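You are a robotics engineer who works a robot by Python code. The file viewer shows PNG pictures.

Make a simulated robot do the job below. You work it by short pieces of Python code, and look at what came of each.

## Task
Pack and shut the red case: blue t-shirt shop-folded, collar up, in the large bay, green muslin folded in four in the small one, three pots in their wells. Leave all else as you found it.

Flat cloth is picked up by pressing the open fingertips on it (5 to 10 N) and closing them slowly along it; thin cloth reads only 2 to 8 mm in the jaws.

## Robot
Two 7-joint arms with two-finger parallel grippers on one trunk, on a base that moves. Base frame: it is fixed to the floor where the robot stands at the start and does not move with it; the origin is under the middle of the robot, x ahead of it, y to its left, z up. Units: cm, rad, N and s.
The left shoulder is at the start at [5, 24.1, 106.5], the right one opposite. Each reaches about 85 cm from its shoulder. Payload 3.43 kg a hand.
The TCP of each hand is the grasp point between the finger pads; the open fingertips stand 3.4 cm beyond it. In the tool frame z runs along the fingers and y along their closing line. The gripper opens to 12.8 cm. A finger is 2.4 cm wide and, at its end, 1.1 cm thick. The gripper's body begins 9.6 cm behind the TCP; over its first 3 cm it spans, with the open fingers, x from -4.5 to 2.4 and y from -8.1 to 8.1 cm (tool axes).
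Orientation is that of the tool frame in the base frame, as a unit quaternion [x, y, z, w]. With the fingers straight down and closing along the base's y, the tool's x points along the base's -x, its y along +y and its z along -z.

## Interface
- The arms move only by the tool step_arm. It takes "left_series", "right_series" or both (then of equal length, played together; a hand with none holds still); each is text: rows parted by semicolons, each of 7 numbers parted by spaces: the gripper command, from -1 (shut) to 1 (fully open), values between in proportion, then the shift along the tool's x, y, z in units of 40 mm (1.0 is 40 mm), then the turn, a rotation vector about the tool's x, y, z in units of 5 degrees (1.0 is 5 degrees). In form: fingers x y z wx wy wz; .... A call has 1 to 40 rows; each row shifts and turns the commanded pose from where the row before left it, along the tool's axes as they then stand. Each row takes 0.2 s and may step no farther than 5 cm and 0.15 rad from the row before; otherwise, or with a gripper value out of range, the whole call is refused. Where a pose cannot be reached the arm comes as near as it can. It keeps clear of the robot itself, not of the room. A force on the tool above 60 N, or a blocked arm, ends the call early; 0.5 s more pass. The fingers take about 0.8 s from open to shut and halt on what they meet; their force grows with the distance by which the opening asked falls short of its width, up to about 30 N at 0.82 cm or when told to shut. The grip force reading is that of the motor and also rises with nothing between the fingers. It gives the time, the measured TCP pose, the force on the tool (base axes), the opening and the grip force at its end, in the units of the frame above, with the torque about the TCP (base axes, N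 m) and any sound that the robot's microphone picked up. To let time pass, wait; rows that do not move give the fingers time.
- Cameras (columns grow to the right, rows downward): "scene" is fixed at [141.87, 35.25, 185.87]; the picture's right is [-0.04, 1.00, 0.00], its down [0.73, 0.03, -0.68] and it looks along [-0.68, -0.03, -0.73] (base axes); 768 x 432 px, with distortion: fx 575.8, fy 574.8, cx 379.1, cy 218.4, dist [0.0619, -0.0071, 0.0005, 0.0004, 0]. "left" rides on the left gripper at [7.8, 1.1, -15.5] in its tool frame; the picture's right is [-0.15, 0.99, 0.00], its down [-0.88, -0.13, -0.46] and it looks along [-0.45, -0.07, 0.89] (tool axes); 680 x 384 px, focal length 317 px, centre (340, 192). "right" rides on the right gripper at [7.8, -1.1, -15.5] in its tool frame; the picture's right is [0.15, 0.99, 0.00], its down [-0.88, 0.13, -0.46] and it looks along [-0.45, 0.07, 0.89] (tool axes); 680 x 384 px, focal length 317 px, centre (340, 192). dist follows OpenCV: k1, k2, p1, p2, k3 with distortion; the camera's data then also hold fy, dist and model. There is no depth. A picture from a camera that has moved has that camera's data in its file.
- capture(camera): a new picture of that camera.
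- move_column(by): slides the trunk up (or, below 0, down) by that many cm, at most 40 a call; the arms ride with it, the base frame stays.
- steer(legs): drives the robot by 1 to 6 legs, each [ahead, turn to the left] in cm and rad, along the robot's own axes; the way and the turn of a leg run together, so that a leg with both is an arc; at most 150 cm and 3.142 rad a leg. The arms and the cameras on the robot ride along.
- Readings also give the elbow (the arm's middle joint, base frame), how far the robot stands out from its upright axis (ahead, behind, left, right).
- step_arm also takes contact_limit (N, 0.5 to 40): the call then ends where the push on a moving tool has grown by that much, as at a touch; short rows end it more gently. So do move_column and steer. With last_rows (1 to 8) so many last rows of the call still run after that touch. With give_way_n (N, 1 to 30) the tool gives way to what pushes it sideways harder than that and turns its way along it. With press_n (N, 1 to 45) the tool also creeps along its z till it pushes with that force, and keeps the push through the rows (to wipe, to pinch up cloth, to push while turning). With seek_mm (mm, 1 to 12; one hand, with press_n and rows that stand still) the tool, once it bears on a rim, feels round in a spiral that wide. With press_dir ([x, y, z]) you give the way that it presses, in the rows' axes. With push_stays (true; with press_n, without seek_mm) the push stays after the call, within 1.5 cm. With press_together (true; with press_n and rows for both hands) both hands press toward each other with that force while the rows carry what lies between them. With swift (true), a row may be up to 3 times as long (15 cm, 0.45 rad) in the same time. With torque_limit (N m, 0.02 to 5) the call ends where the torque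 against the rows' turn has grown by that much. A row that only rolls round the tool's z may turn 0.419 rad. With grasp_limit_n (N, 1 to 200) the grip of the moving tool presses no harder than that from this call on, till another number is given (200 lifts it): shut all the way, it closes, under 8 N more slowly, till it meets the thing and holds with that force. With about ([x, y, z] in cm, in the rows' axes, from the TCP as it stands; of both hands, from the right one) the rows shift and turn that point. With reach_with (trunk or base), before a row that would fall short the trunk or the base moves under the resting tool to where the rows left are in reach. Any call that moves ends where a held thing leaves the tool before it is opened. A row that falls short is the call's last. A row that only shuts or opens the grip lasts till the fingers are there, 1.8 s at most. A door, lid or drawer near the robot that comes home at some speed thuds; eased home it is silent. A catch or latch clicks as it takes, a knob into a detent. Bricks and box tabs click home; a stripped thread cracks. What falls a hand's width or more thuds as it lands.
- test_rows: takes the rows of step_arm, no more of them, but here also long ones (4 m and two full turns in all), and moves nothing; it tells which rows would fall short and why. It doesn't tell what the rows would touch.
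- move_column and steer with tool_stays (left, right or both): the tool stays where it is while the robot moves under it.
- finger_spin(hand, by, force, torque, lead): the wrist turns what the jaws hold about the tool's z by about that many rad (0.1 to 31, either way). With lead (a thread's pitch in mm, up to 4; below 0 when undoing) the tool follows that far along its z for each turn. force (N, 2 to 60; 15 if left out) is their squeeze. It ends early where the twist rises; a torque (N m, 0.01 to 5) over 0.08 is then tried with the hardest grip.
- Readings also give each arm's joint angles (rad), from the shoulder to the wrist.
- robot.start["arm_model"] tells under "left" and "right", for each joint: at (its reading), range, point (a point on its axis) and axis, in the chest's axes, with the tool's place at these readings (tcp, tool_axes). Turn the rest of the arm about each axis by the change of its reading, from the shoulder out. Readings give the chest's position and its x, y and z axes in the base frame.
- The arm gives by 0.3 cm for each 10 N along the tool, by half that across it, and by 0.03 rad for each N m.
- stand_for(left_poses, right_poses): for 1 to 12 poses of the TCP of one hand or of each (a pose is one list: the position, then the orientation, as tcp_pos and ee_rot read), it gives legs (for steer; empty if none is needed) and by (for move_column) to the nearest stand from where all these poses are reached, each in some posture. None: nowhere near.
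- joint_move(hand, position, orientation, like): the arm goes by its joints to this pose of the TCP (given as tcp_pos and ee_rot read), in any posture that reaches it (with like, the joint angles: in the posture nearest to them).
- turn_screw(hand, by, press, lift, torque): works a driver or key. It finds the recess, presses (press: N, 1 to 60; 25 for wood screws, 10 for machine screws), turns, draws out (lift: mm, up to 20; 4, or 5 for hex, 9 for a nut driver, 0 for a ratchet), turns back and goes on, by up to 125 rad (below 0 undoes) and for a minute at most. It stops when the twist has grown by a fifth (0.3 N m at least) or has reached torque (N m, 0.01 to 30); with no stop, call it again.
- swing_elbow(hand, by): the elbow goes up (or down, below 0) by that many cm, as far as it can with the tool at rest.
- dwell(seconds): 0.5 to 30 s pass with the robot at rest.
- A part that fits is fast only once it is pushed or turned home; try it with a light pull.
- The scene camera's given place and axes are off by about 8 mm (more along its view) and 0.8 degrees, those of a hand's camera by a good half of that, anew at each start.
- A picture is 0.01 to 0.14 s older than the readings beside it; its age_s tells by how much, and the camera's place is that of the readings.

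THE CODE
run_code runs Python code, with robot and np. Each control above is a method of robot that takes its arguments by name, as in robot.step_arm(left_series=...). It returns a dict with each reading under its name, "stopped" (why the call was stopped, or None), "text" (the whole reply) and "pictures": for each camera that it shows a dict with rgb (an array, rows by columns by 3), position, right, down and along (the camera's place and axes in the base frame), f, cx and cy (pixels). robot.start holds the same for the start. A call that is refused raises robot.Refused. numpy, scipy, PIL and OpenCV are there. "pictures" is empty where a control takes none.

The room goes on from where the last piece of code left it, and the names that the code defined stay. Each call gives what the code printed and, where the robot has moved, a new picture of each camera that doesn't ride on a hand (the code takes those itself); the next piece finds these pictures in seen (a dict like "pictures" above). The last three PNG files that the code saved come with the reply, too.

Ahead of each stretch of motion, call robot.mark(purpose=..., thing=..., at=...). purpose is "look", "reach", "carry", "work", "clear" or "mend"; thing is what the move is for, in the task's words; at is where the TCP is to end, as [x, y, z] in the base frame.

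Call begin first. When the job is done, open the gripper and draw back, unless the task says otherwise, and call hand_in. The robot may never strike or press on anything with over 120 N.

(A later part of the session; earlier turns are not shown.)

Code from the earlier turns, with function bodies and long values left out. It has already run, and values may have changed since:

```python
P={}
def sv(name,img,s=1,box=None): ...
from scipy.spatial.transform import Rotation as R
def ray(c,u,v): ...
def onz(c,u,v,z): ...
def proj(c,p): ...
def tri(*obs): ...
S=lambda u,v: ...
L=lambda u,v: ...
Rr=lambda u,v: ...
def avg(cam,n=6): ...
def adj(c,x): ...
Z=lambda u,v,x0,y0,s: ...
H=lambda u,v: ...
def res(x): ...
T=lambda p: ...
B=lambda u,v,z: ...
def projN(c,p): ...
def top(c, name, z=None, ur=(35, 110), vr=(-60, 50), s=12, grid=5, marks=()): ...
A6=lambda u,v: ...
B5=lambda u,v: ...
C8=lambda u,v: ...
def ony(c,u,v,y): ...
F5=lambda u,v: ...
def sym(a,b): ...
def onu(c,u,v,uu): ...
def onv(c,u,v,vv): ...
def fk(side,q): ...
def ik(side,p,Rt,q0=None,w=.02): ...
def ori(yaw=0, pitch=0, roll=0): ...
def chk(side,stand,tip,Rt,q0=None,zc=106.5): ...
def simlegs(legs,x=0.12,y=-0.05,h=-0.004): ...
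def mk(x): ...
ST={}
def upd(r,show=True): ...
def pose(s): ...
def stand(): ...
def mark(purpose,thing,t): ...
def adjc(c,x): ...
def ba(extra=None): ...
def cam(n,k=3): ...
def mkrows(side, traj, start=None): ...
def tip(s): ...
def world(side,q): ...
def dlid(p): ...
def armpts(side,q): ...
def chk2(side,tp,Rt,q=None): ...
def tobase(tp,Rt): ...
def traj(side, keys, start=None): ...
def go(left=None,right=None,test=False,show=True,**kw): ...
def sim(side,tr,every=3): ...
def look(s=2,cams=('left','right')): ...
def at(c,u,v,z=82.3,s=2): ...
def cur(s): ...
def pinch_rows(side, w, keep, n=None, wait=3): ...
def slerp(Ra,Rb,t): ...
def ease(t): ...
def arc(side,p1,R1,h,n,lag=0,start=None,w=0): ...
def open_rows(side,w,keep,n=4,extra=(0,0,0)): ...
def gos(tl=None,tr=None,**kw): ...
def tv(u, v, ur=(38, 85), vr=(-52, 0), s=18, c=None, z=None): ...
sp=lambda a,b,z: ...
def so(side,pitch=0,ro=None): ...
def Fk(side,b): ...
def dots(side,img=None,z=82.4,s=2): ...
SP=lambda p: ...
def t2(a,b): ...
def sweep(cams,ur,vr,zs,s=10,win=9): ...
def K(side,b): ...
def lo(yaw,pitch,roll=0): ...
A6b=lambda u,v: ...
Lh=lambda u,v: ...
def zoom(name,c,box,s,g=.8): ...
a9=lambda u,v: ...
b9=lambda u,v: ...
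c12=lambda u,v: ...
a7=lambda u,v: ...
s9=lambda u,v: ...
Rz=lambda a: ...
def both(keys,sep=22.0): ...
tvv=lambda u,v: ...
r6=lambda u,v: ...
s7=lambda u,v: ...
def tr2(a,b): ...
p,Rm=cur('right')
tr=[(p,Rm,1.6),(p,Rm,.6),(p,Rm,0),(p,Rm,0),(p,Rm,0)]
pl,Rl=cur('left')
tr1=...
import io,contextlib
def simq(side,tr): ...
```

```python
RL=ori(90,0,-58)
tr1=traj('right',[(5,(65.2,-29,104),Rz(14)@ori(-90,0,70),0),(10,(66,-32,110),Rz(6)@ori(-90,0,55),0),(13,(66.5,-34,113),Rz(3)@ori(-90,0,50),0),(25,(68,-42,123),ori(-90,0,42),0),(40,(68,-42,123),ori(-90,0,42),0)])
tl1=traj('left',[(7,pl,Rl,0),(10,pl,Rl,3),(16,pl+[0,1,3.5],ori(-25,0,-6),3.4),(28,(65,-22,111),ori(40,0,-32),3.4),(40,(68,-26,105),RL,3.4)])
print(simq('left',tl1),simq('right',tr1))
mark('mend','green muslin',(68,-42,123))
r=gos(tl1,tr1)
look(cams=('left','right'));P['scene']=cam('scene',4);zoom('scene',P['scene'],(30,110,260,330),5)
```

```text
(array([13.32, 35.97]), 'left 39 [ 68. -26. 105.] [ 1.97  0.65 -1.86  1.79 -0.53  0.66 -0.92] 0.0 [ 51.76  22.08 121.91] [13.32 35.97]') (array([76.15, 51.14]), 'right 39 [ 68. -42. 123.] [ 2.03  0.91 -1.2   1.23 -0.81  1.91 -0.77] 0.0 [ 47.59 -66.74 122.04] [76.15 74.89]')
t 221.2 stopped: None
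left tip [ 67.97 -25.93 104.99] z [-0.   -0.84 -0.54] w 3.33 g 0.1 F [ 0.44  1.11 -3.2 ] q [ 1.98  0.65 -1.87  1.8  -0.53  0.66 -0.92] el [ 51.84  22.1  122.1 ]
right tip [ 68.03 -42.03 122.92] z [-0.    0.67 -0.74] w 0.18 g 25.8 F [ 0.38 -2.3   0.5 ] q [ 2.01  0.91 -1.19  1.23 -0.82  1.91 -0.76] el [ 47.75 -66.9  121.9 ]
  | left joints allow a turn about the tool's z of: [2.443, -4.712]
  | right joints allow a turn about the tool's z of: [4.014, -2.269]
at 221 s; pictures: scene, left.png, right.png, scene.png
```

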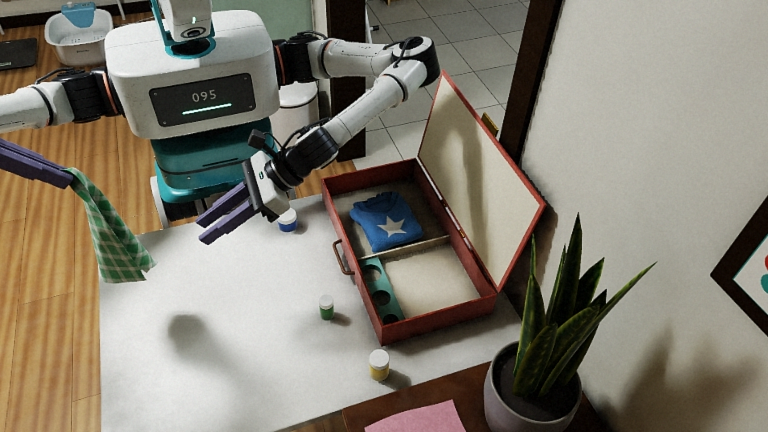

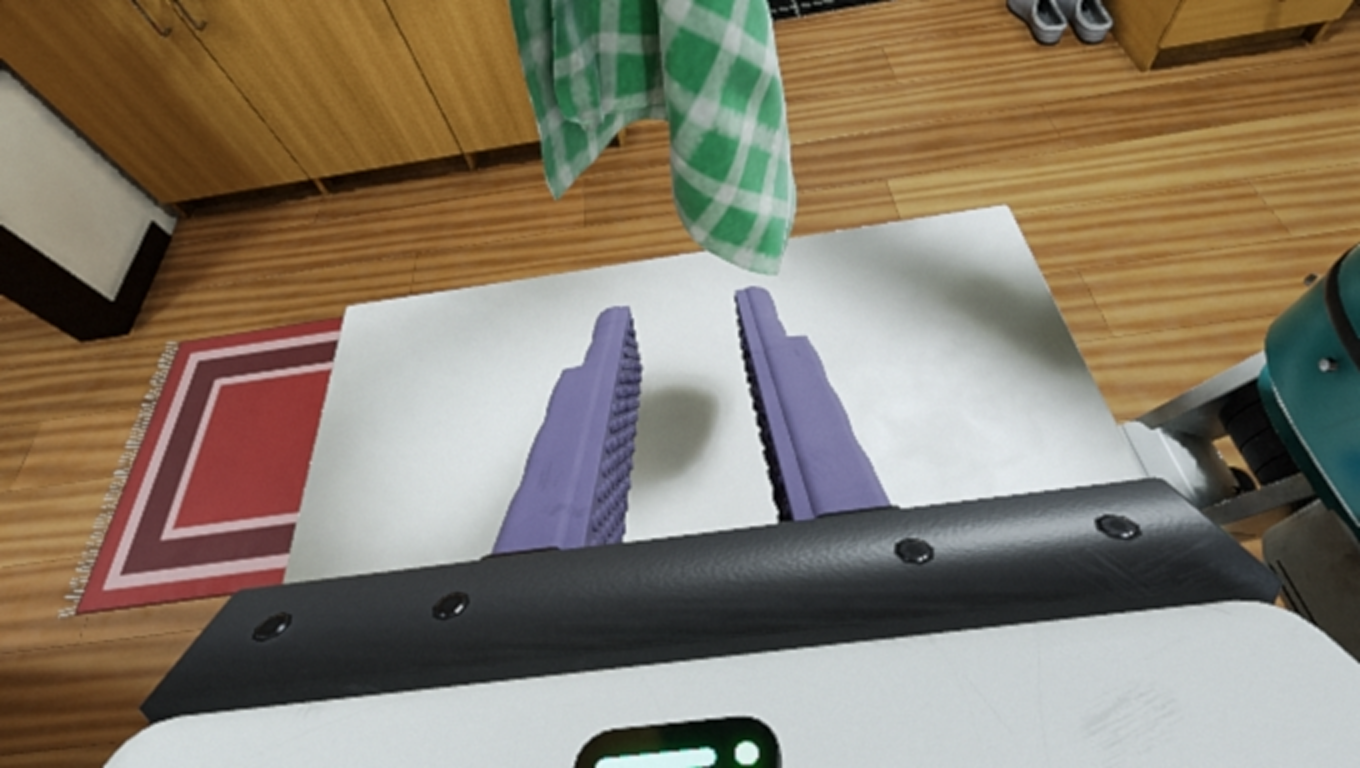

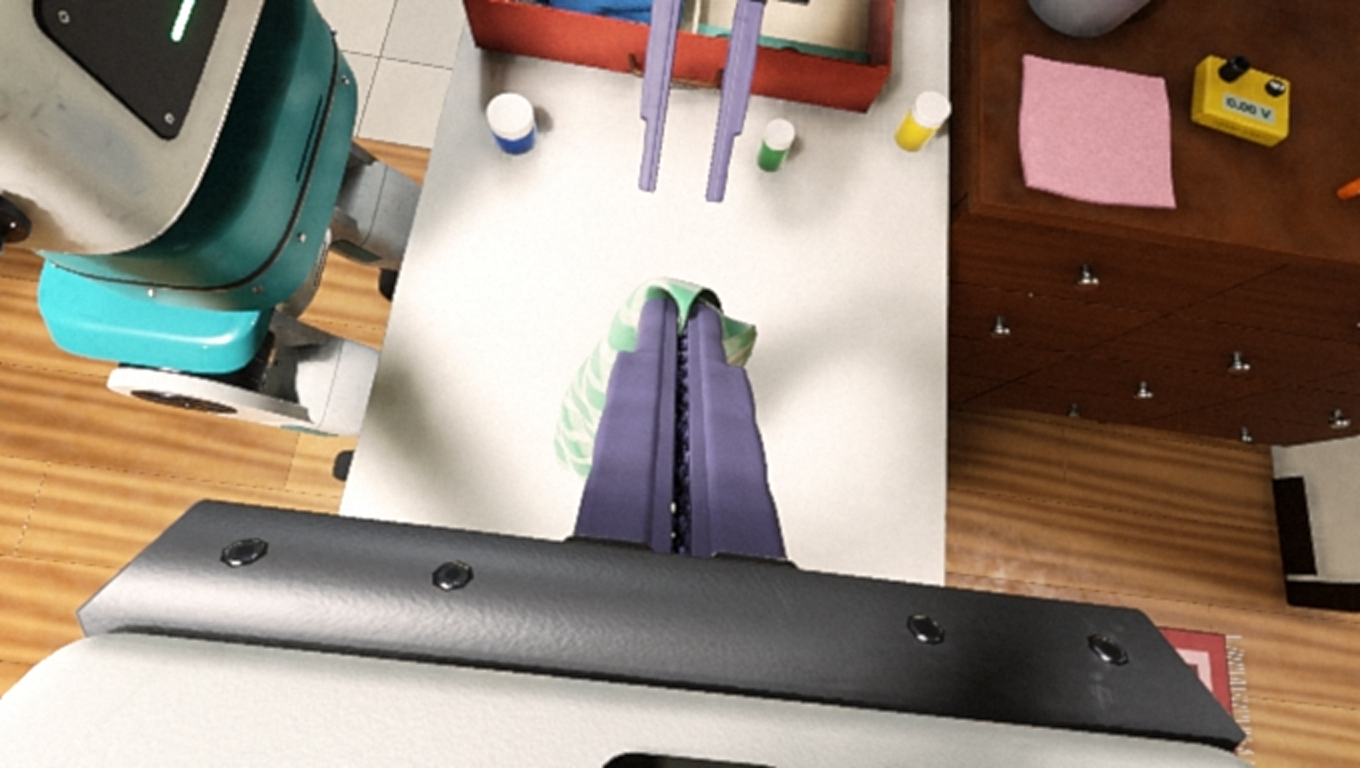

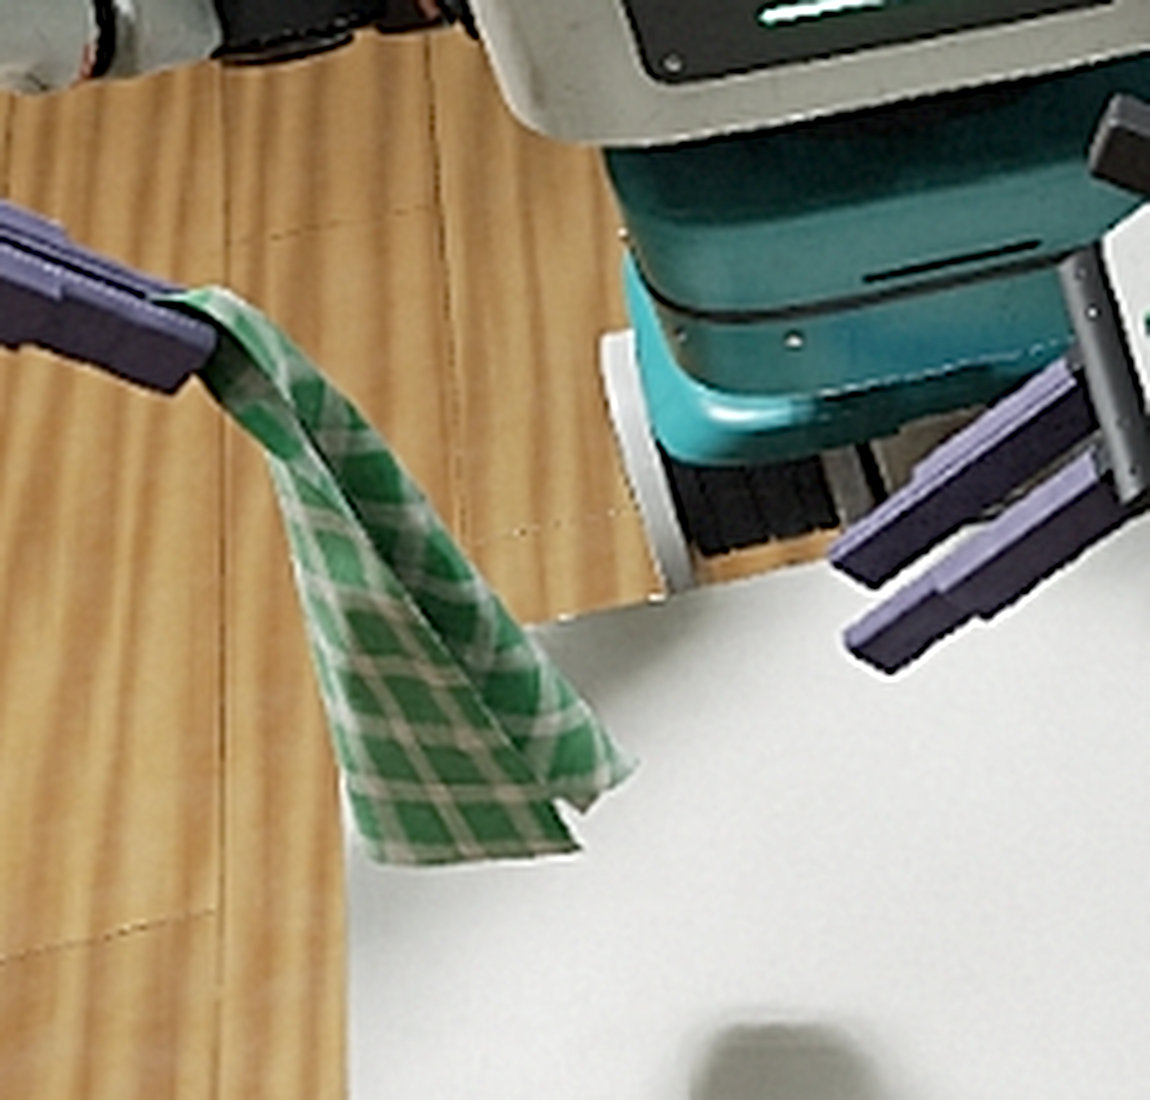

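```python
zoom('leftz',P['left'],(230,0,420,170),6)
zoom('scenez',P['scene'],(80,220,180,300),12)
zoom('rightz',P['right'],(260,110,420,260),6)
```

```text
at 221 s; pictures: leftz.png, scenez.png, rightz.png
```

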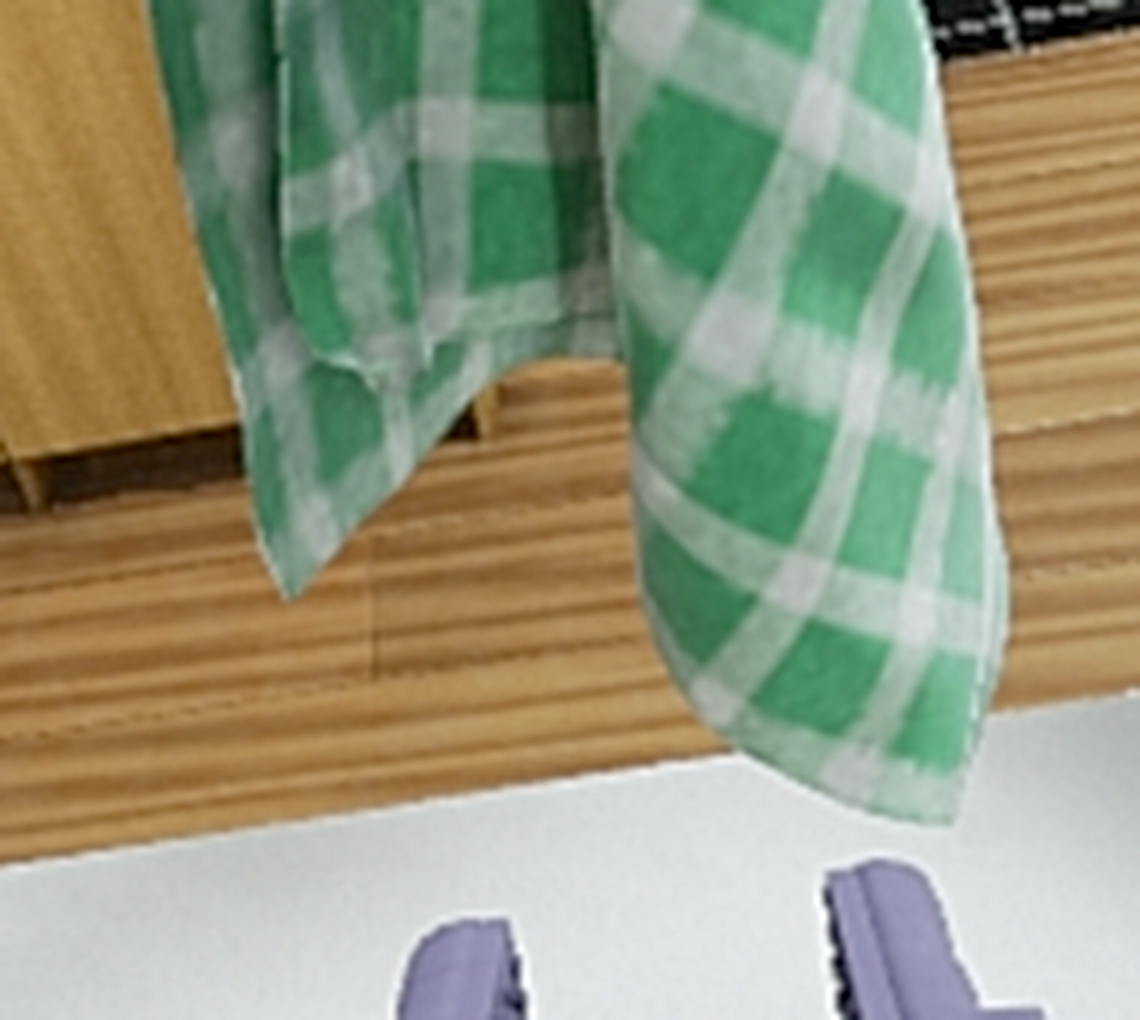

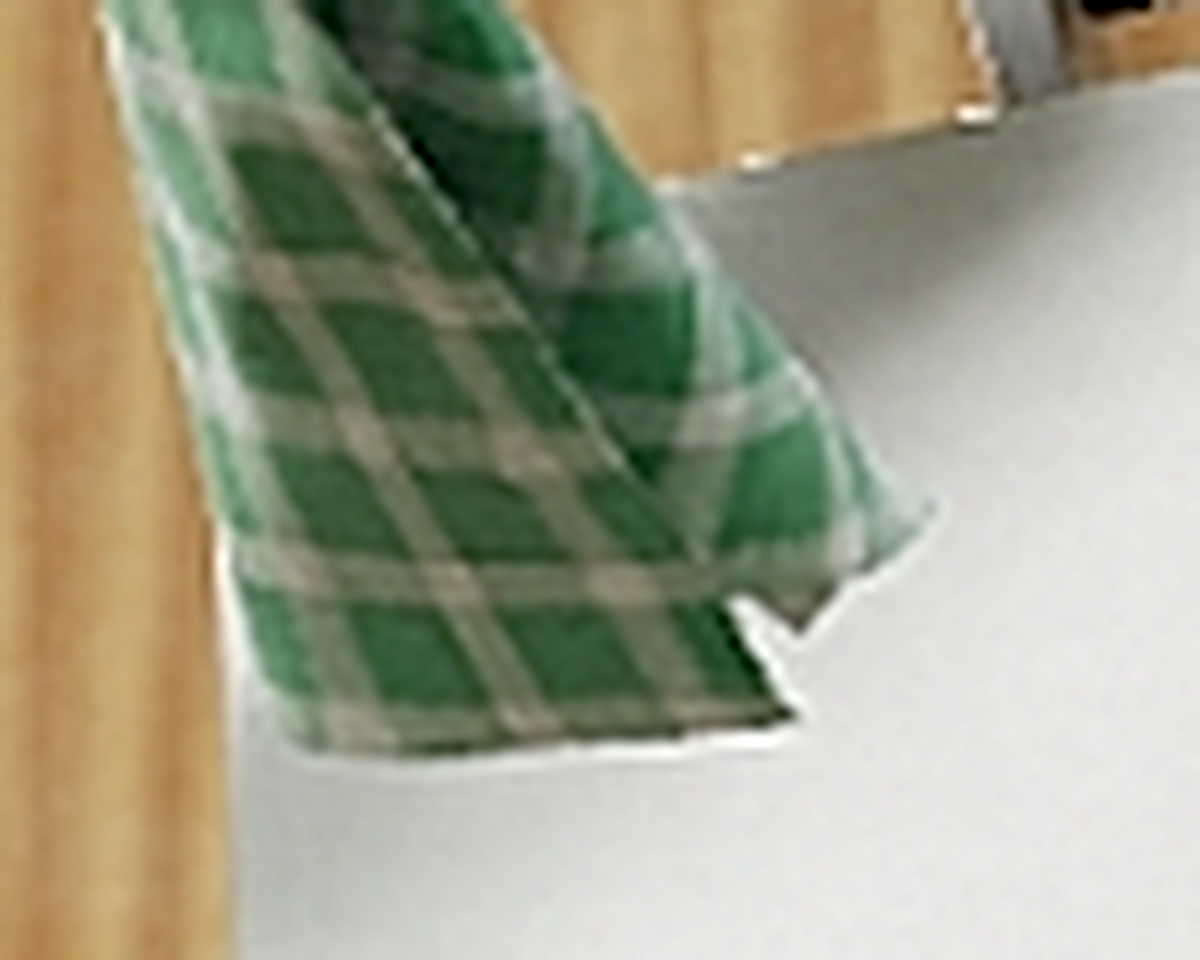

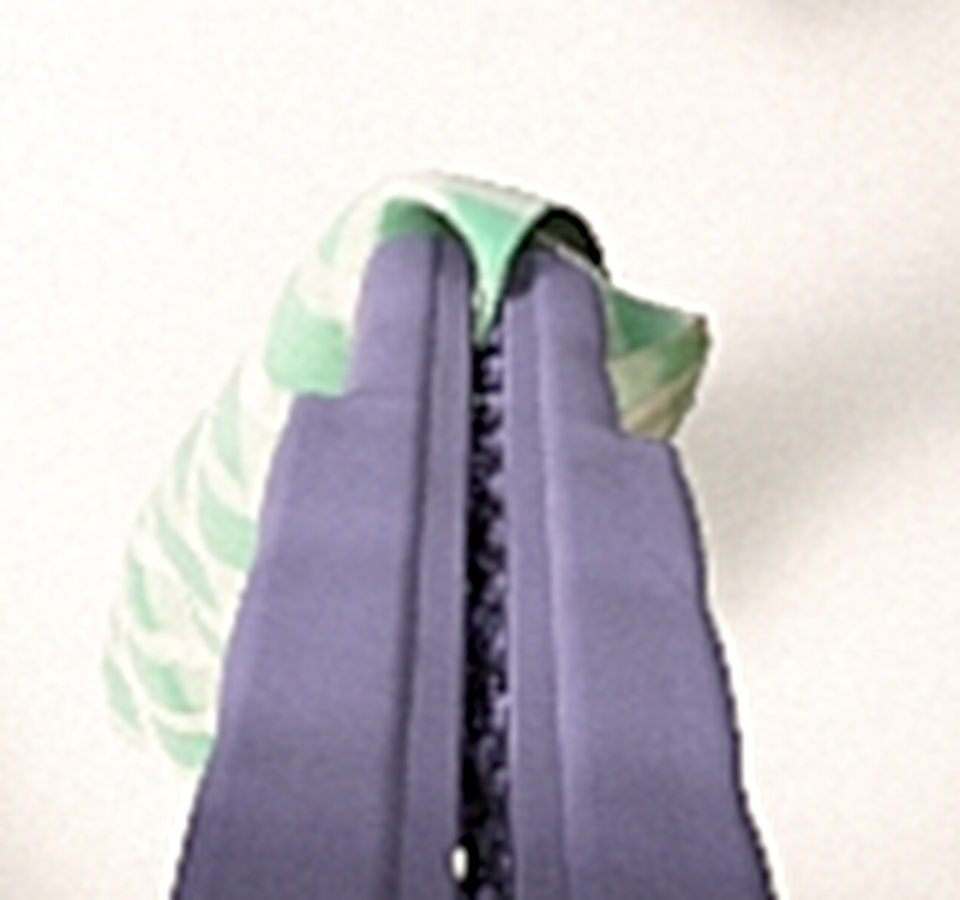

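```python
def tr3(a,b):
    p,e=tri((P['left'],*Z(*a,230,0,6)),(P['scene'],*Z(*b,80,220,12)));return np.round(T(p),2),e
K1=tr3((288,600),(797,718))[0]
print('corner',tr3((288,600),(797,718)))
print('with right cam',T(tri((P['left'],*Z(288,600,230,0,6)),(P['right'],*Z(708,318,260,110,6)))[0]))
print('edge stripe1',tr3((240,380),(715,570)),'stripe2',tr3((185,140),(590,410)))
print('bottom stripe a',tr3((320,565),(690,725)),'b',tr3((405,480),(535,735)),'c',tr3((490,385),(380,750)))
print('diag',tr3((950,825),(800,630)),tr3((950,825),(935,500)))
for b in [(500,500),(550,520),(600,540),(450,450)]: print('inner',b,tr3((380,385),b))
for rl in(-60,-70,-80):
  for yw in (0,15):
    RG=Rz(yw)@ori(90,0,rl);tg=K1+1.6*RG[:,2]+[0,0,.9]
    tl=traj('left',[(10,tg-4*RG[:,2],RG,3),(16,tg,RG,2.4)]);print(rl,yw,*simq('left',tl))
```

```text
corner (array([ 73.26, -36.5 , 102.04]), [0.04, 0.04])
with right cam [ 73.37 -34.   104.3 ]
edge stripe1 (array([ 72.96, -36.82, 105.55]), [0.14, 0.14]) stripe2 (array([ 72.58, -37.44, 108.8 ]), [0.03, 0.03])
bottom stripe a (array([ 72.79, -37.88, 101.67]), [0.25, 0.25]) b (array([ 71.56, -40.26, 100.99]), [0.14, 0.14]) c (array([ 70.24, -42.77, 100.36]), [0.17, 0.17])
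diag (array([ 62.62, -38.43,  91.84]), [0.01, 0.01]) (array([ 63.16, -35.66,  95.  ]), [0.17, 0.17])
inner (500, 500) (array([ 70.83, -39.14, 104.48]), [0.88, 0.88])
inner (550, 520) (array([ 70.98, -38.75, 104.4 ]), [0.54, 0.54])
inner (600, 540) (array([ 71.13, -38.36, 104.32]), [0.19, 0.19])
inner (450, 450) (array([ 70.56, -39.3 , 104.88]), [1.38, 1.38])
-60 0 [13.59 36.16] left 15 [ 73.26 -37.89 102.14] [ 1.81  0.25 -1.82  1.4  -0.5   0.6  -0.97] 0.0 [ 57.62  10.92 119.3 ] [22.25 46.51]
-60 15 [13.62 36.17] left 15 [ 73.62 -37.84 102.14] [ 2.05  0.23 -2.06  1.65 -0.54  0.19 -0.61] 0.0 [ 55.51  10.43 125.62] [25.02 47.25]
-70 0 [13.32 36.06] left 15 [ 73.26 -38.   102.39] [ 1.65  0.32 -1.71  1.45 -0.45  0.52 -1.14] 0.0 [ 57.81  13.01 114.48] [19.25 43.95]
-70 15 [13.48 36.07] left 15 [ 73.65 -37.95 102.39] [ 1.86  0.33 -1.95  1.71 -0.54  0.05 -0.8 ] 0.0 [ 56.7   13.39 120.37] [20.21 44.75]
-80 0 [11.71 35.76] left 15 [ 73.26 -38.08 102.66] [ 1.45  0.36 -1.56  1.45 -0.39  0.5  -1.35] 0.0 [ 57.36  13.99 108.94] [17.28 42.04]
-80 15 [11.18 35.85] left 15 [ 73.67 -38.02 102.66] [ 1.58  0.41 -1.75  1.73 -0.56  0.01 -1.03] 0.0 [ 56.99  15.63 112.47] [16.3  42.88]
at 221 s; pictures: none, as the robot has not moved
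```

```python
RG=Rz(-6)@ori(90,0,-80);tg=K1+1.7*RG[:,2]+[-.15,0,1.0]
tl=traj('left',[(10,tg-4*RG[:,2],RG,2.8),(15,tg,RG,2.4)]);print(simq('left',tl))
mark('mend','green muslin',tg)
r=gos(tl,None)
P['left']=cam('left');zoom('leftz',P['left'],(270,60,420,220),6)
P['scene']=cam('scene',4);zoom('scenez',P['scene'],(80,220,180,300),12)
```

```text
(array([12.05, 35.75]), 'left 14 [ 72.94 -38.17 102.74] [ 1.45  0.3  -1.55  1.32 -0.34  0.69 -1.42] 0.0 [ 57.82  12.41 108.86] [18.82 42.29]')
t 224.9 stopped: None
left tip [ 72.98 -38.21 102.77] z [-0.1  -0.98 -0.17] w 2.34 g 0.1 F [ 1.02  1.21 -5.2 ] q [ 1.45  0.31 -1.55  1.34 -0.33  0.67 -1.42] el [ 57.95  12.56 108.8 ]
right tip [ 68.02 -42.03 122.93] z [-0.    0.67 -0.74] w 0.18 g 26.0 F [-0.11 -2.97  0.9 ] q [ 2.01  0.91 -1.19  1.23 -0.82  1.91 -0.76] el [ 47.75 -66.9  121.9 ]
  | left joints allow a turn about the tool's z of: [1.92, -5.236]
at 225 s; pictures: scene, leftz.png, scenez.png
```

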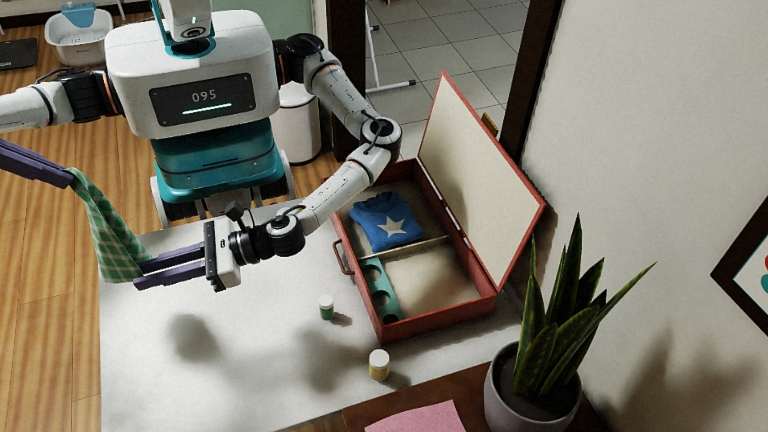

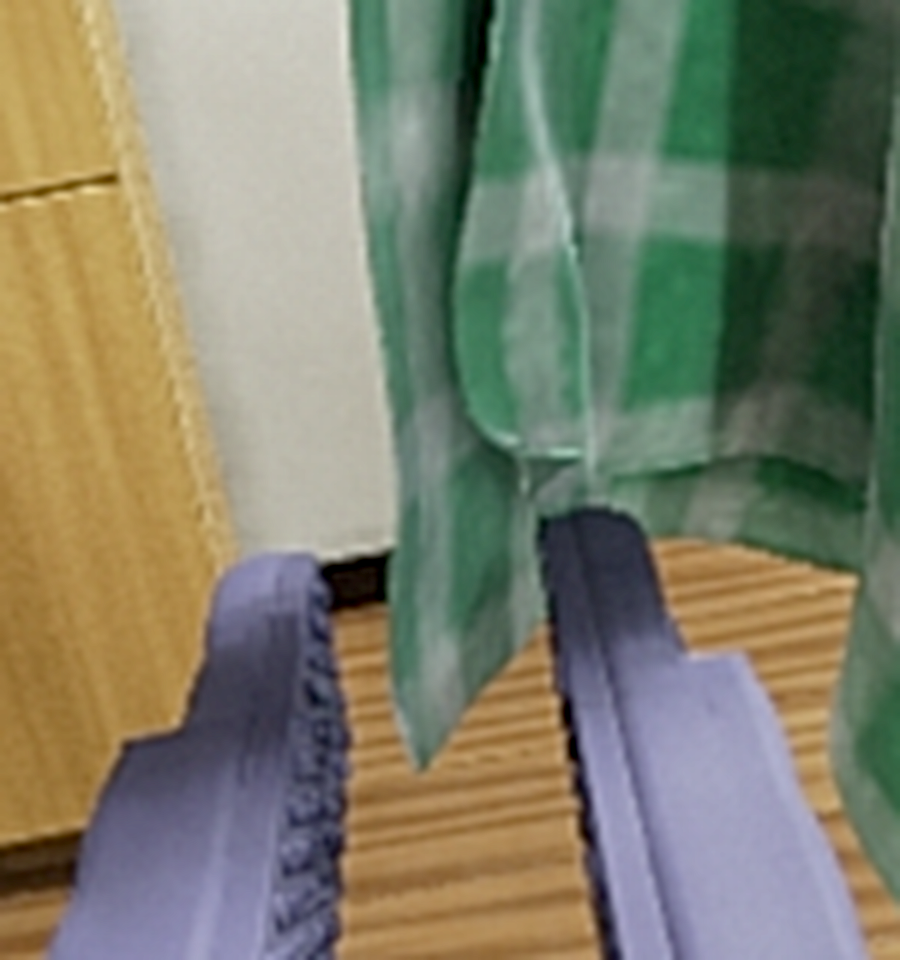

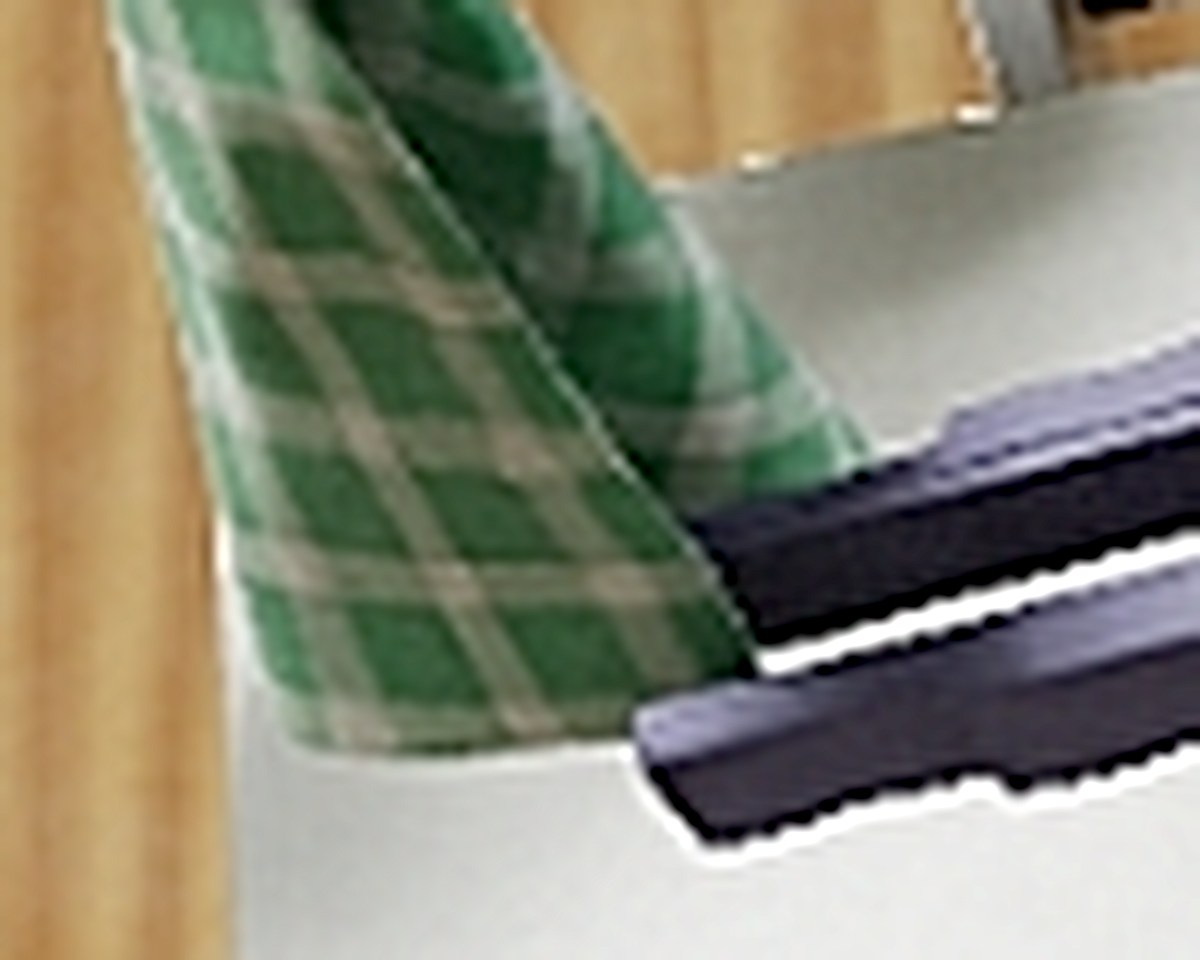

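```python
p,Rm=cur('left')
r=gos([(p,Rm,1.4),(p,Rm,.5),(p,Rm,0),(p,Rm,0),(p,Rm,0)],None)
if ST['left_width']<.3:
    pl,Rl=cur('left');pr,Rr=cur('right');c0=(pl+pr)/2;d0=(pl-pr);L0=np.linalg.norm(d0);d0/=L0
    c1=np.array([68,-29.5,113.]);d1=np.array([0,1.,0]);n=20;tl=[];tr=[]
    for i in range(1,n+1):
        t=ease(i/n);om=np.arccos(d0@d1);d=(np.sin((1-t)*om)*d0+np.sin(t*om)*d1)/np.sin(om);c=c0+(c1-c0)*t;L=L0+(21.3-L0)*t-1.2*np.sin(np.pi*t)
        tl.append((c+d*L/2,slerp(Rl,ori(90,0,-25),t),0));tr.append((c-d*L/2,slerp(Rr,ori(-90,0,38),t),0))
    m=simq('left',tl);print(m)
    if m[0][0]>10.5:
        mark('mend','green muslin',tl[-1][0]);r=gos(tl,tr)
        look();P['scene']=cam('scene',4);zoom('scene',P['scene'],(80,130,280,330),5)
```

```text
t 226.7 stopped: None
left tip [ 72.99 -38.22 102.78] z [-0.1  -0.98 -0.17] w 0.18 g 30.4 F [ 1.08  1.08 -5.3 ] q [ 1.45  0.31 -1.55  1.34 -0.33  0.67 -1.42] el [ 57.95  12.56 108.8 ]
right tip [ 68.02 -42.04 122.92] z [-0.    0.67 -0.74] w 0.18 g 25.9 F [-0.01 -3.01  0.9 ] q [ 2.01  0.91 -1.19  1.23 -0.82  1.91 -0.76] el [ 47.75 -66.9  121.9 ]
  | left joints allow a turn about the tool's z of: [1.92, -5.236]
(array([16.18, 39.15]), 'left 19 [ 68.   -18.85 113.  ] [ 2.4   0.39 -1.97  1.43 -0.55  1.32 -0.7 ] 0.0 [ 48.3   14.94 133.55] [24.8  46.49]')
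t 231.1 stopped: None
left tip [ 68.   -18.92 112.97] z [-0.   -0.42 -0.91] w 0.18 g 30.2 F [ 2.06 -1.57 -3.  ] q [ 2.4   0.4  -1.98  1.44 -0.55  1.31 -0.7 ] el [ 48.33  14.89 133.6 ]
right tip [ 67.98 -40.08 113.02] z [-0.    0.62 -0.78] w 0.18 g 25.9 F [-0.76 -0.02  3.2 ] q [ 1.85  1.04 -1.25  1.55 -0.87  1.7  -0.78] el [ 46.03 -69.33 117.9 ]
  | left joints allow a turn about the tool's z of: [2.618, -4.014]
  | right joints allow a turn about the tool's z of: [4.014, -2.269]
at 232 s; pictures: scene, left.png, right.png, scene.png
```

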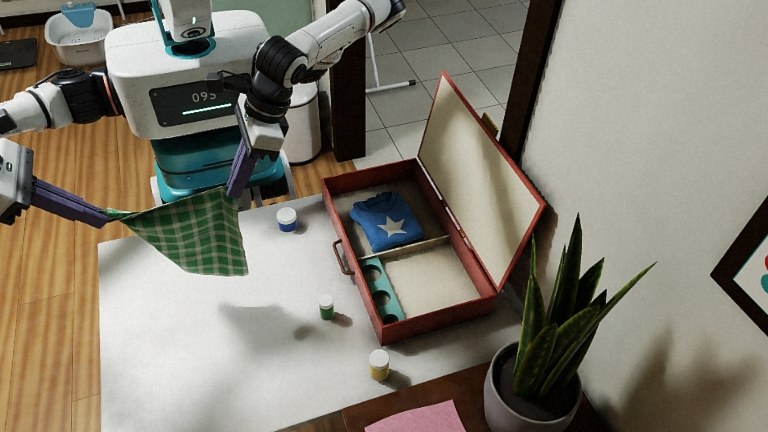

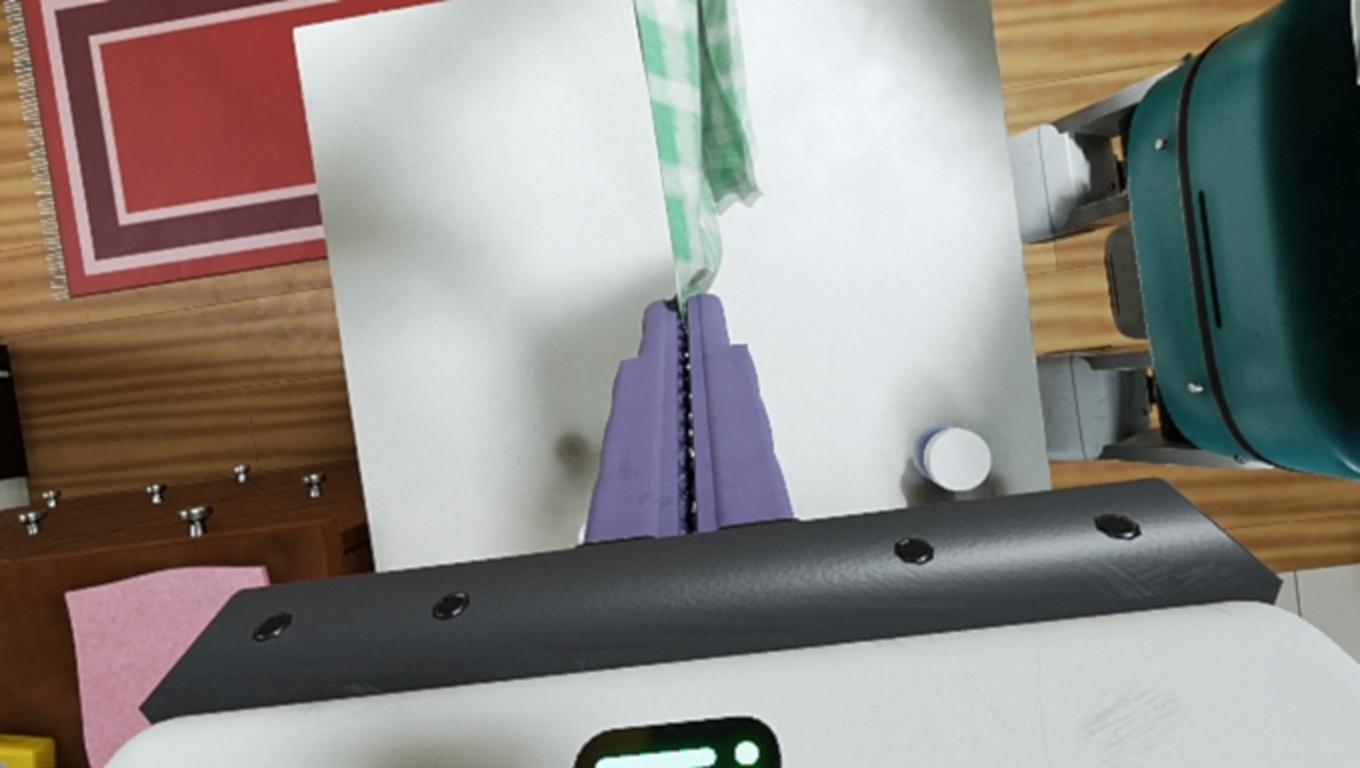

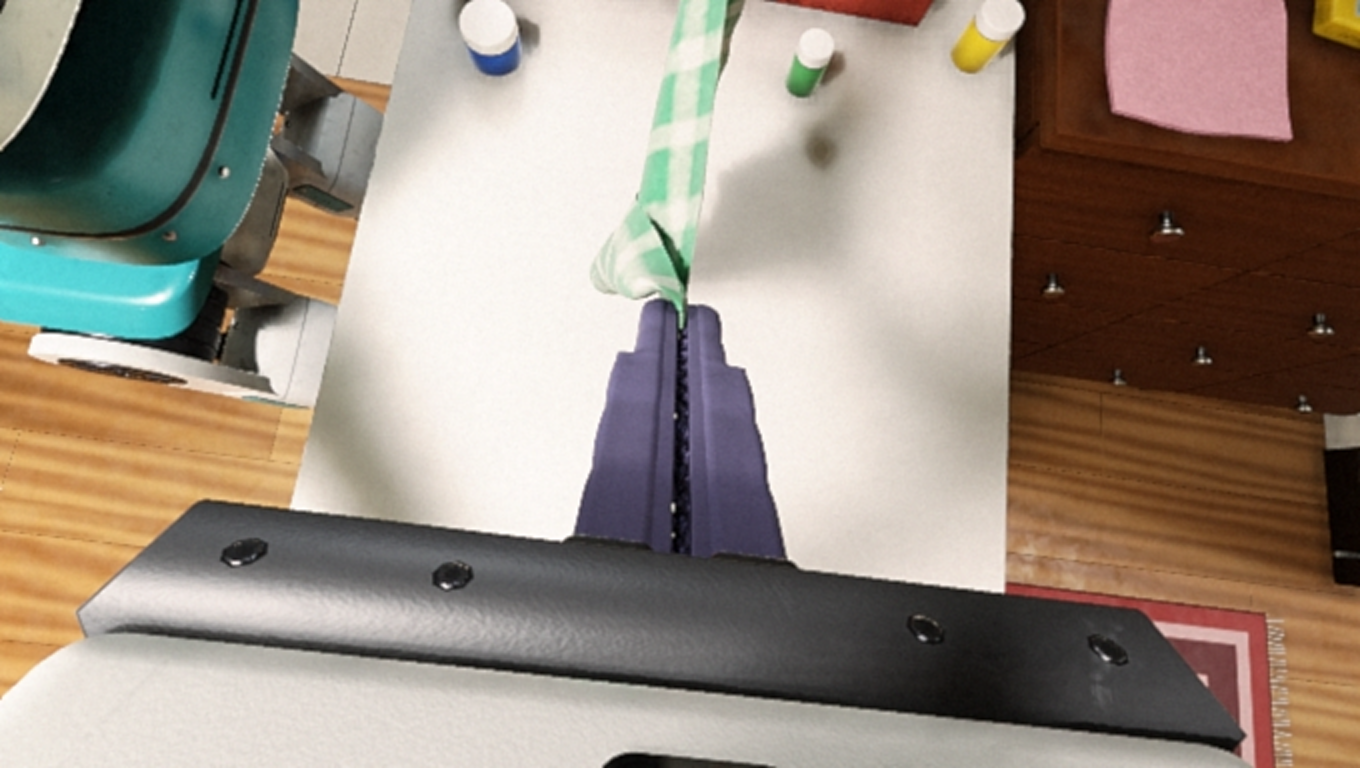

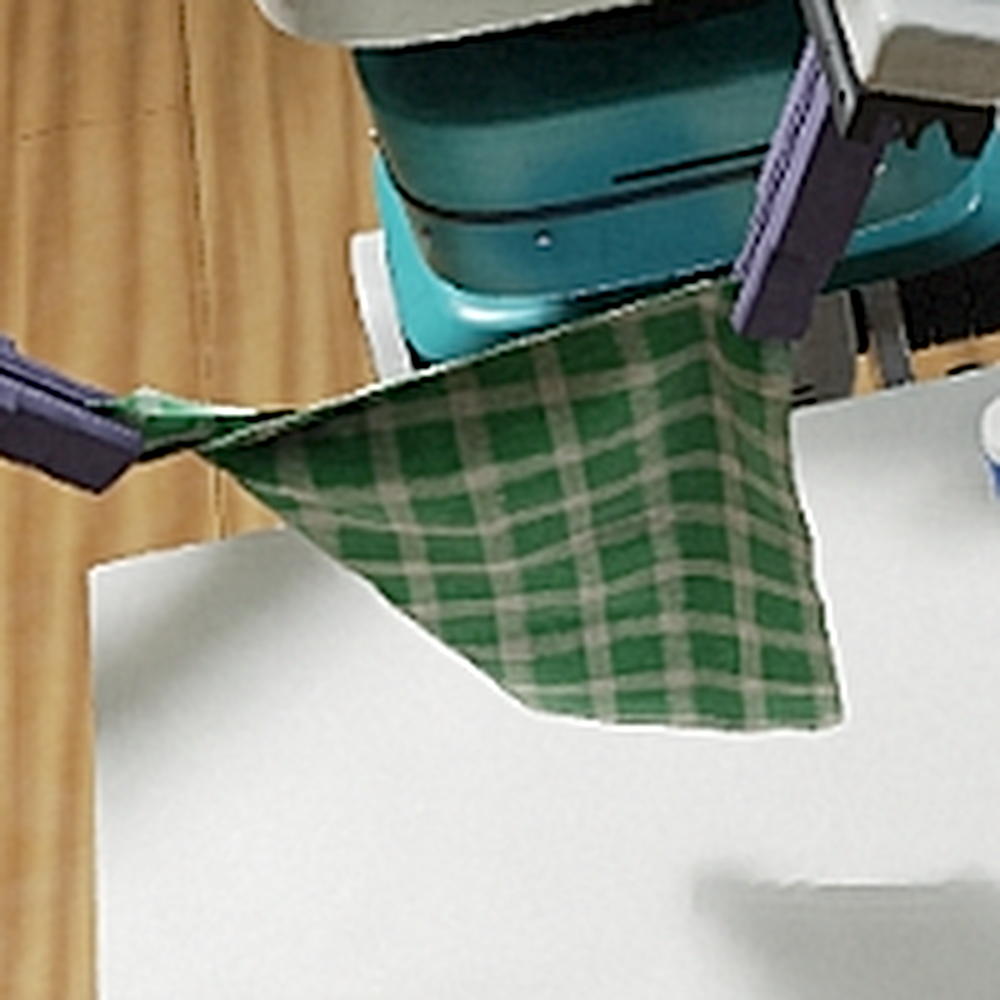

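```python
pr,Rr=cur('right');n=14
tr=[(pr,Rr@R.from_euler('z',-180*ease(i/n),degrees=True).as_matrix(),0) for i in range(1,n+1)]
print(tr[6][1][:,0],tr[-1][1][:,0],ori(90,0,38)[:,0])
try: go(None,tr,test=True)
except Exception as e: print(e)
sim('right',tr,3)
```

```text
[-1.  0.  0.] [-0.   -0.78 -0.62] [-0.   -0.79 -0.62]
right hand would fall short: row 11, 12, 13, 14 (row 11: joint 6, 7 at its end (1 is at the shoulder); short by 0.1 cm and 0.227 rad; another posture of the arm reaches the last pose; with reach_with the robot looks for a place from which the rows are in reach)
right 0 [ 67.98 -40.08 113.02] [ 1.84  1.04 -1.23  1.54 -0.88  1.7  -0.9 ] 0.0 [ 46.08 -69.19 117.73] [76.16 70.67]
right 3 [ 67.98 -40.08 113.02] [ 1.78  1.03 -1.15  1.54 -0.91  1.73 -1.49] 0.0 [ 46.58 -69.   116.95] [76.16 68.12]
right 6 [ 67.98 -40.08 113.02] [ 1.7   1.01 -1.03  1.54 -0.95  1.77 -2.3 ] 0.0 [ 47.3  -68.66 115.86] [76.16 66.58]
right 9 [ 67.98 -40.08 113.02] [ 1.41  0.85 -0.55  1.59 -1.16  1.96 -2.95] 1.02 [ 50.72 -65.95 110.81] [76.16 67.51]
right 10 [ 67.98 -40.08 113.02] [ 1.34  0.82 -0.42  1.71 -1.21  1.96 -2.95] 4.52 [ 51.09 -65.41 109.29] [76.16 66.33]
right 11 [ 67.98 -40.08 113.02] [ 1.31  0.8  -0.35  1.81 -1.24  1.96 -2.95] 7.62 [ 51.44 -64.93 108.6 ] [76.16 65.34]
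right 12 [ 67.98 -40.08 113.02] [ 1.31  0.78 -0.32  1.88 -1.25  1.96 -2.95] 10.12 [ 51.74 -64.57 108.36] [76.16 64.57]
right 13 [ 67.98 -40.08 113.02] [ 1.31  0.77 -0.31  1.93 -1.26  1.96 -2.95] 11.88 [ 51.95 -64.33 108.34] [76.16 64.04]
at 232 s; pictures: scene
```

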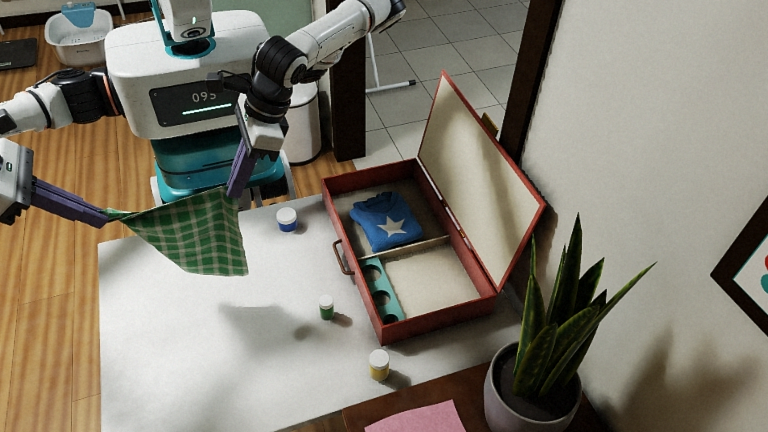

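```python
q=np.array(ST['right_joint angles'])
for nm,p_,pt in [('now',(68,-40,113),0),('far',(81,-40,106),14),('mid',(62,-40,94.5),8),('end',(78,-40,84),0),('end',(78,-40,84),-15)]:
  for rl in(20,38,55,70):
    qq,e,el=chk2('right',np.array(p_,float),ori(0,pt,rl),q+[0,0,0,0,0,0,-1.5]);print(nm,pt,rl,qq,e,el,'max yaw',round(np.degrees(qq[6]+2.95)))
```

```text
now 0 20 [ 1.99  0.86 -1.32  1.51 -1.03  1.88 -2.24] 0.0 [ 49.06 -65.62 121.73] max yaw 41
now 0 38 [ 1.85  1.04 -1.24  1.55 -0.88  1.7  -2.35] 0.0 [ 46.14 -69.12 117.86] max yaw 34
now 0 55 [ 1.69  1.18 -1.21  1.57 -0.68  1.53 -2.51] 0.0 [ 42.94 -71.45 114.74] max yaw 25
now 0 70 [ 1.54  1.28 -1.22  1.59 -0.44  1.39 -2.72] 0.0 [ 40.4  -72.67 112.81] max yaw 13
far 14 20 [ 1.85  0.81 -1.42  1.4  -1.31  1.55 -2.42] 0.0 [ 51.33 -64.34 119.12] max yaw 30
far 14 38 [ 1.71  0.95 -1.32  1.4  -1.11  1.39 -2.53] 0.0 [ 48.88 -67.45 115.64] max yaw 24
far 14 55 [ 1.54  1.05 -1.24  1.38 -0.87  1.25 -2.68] 0.0 [ 46.73 -69.3  112.48] max yaw 15
far 14 70 [ 1.35  1.09 -1.16  1.35 -0.61  1.17 -2.86] 0.0 [ 45.37 -70.04 109.68] max yaw 5
mid 8 20 [ 1.66  1.28 -1.4   2.23 -1.32  1.39 -2.13] 0.0 [ 40.42 -72.64 113.76] max yaw 47
mid 8 38 [ 1.58  1.49 -1.47  2.17 -1.08  1.13 -2.46] 0.0 [ 34.28 -74.38 112.69] max yaw 28
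mid 8 55 [ 1.52  1.59 -1.61  2.07 -0.73  0.98 -2.88] 0.0 [ 31.17 -74.75 112.28] max yaw 4
mid 8 70 [ 2.38  1.74 -2.52  2.07 -0.64  0.98 -2.95] 2.38 [ 27.98 -74.53 108.27] max yaw 0
end 0 20 [ 1.49  0.82 -1.54  1.39 -1.32  1.34 -2.58] 0.0 [ 52.12 -64.48 110.67] max yaw 21
end 0 38 [ 1.33  0.91 -1.42  1.29 -1.06  1.27 -2.87] 0.0 [ 49.71 -66.48 107.84] max yaw 5
end 0 55 [ 0.73  0.57 -0.23  1.14 -1.57  1.73 -2.95] 0.31 [ 48.3  -59.82  94.11] max yaw 0
end 0 70 [ 0.62  0.47  0.03  1.1  -1.57  1.79 -2.95] 2.56 [ 47.08 -57.37  91.13] max yaw 0
end -15 20 [ 1.49  0.57 -1.55  0.93 -1.19  1.63 -2.81] 0.0 [ 56.45 -58.21 110.36] max yaw 8
end -15 38 [ 1.12  0.53 -0.72  0.84 -1.57  1.86 -2.95] 0.38 [ 54.7  -57.64 101.77] max yaw 0
end -15 55 [ 0.92  0.52 -0.38  0.89 -1.57  1.89 -2.95] 2.95 [ 52.22 -57.98  97.44] max yaw 0
end -15 70 [ 0.79  0.46 -0.1   0.89 -1.57  1.93 -2.95] 5.23 [ 50.59 -56.76  94.24] max yaw 0
at 232 s; pictures: none, as the robot has not moved
```

```python
pr,Rr=cur('right');n=11
tr=[(pr,Rr@R.from_euler('z',-118*ease(i/n),degrees=True).as_matrix(),0) for i in range(1,n+1)]
mark('mend','green muslin',pr)
r=gos(None,tr)
look();P['scene']=cam('scene',4);zoom('scene',P['scene'],(80,130,280,330),5)
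```

```text
t 235.1 stopped: None
left tip [ 68.01 -18.88 112.96] z [-0.   -0.42 -0.91] w 0.18 g 30.1 F [ 1.34 -0.96 -3.  ] q [ 2.4   0.4  -1.98  1.45 -0.55  1.31 -0.7 ] el [ 48.37  14.98 133.6 ]
right tip [ 67.96 -40.11 113.07] z [ 0.    0.62 -0.79] w 0.18 g 26.3 F [-1.39  0.02  0.2 ] q [ 1.66  0.98 -0.96  1.55 -0.98  1.8  -2.77] el [ 47.88 -68.46 115.3 ]
  | right joints allow a turn about the tool's z of: [6.283, -0.349]
at 236 s; pictures: scene, left.png, right.png, scene.png
```

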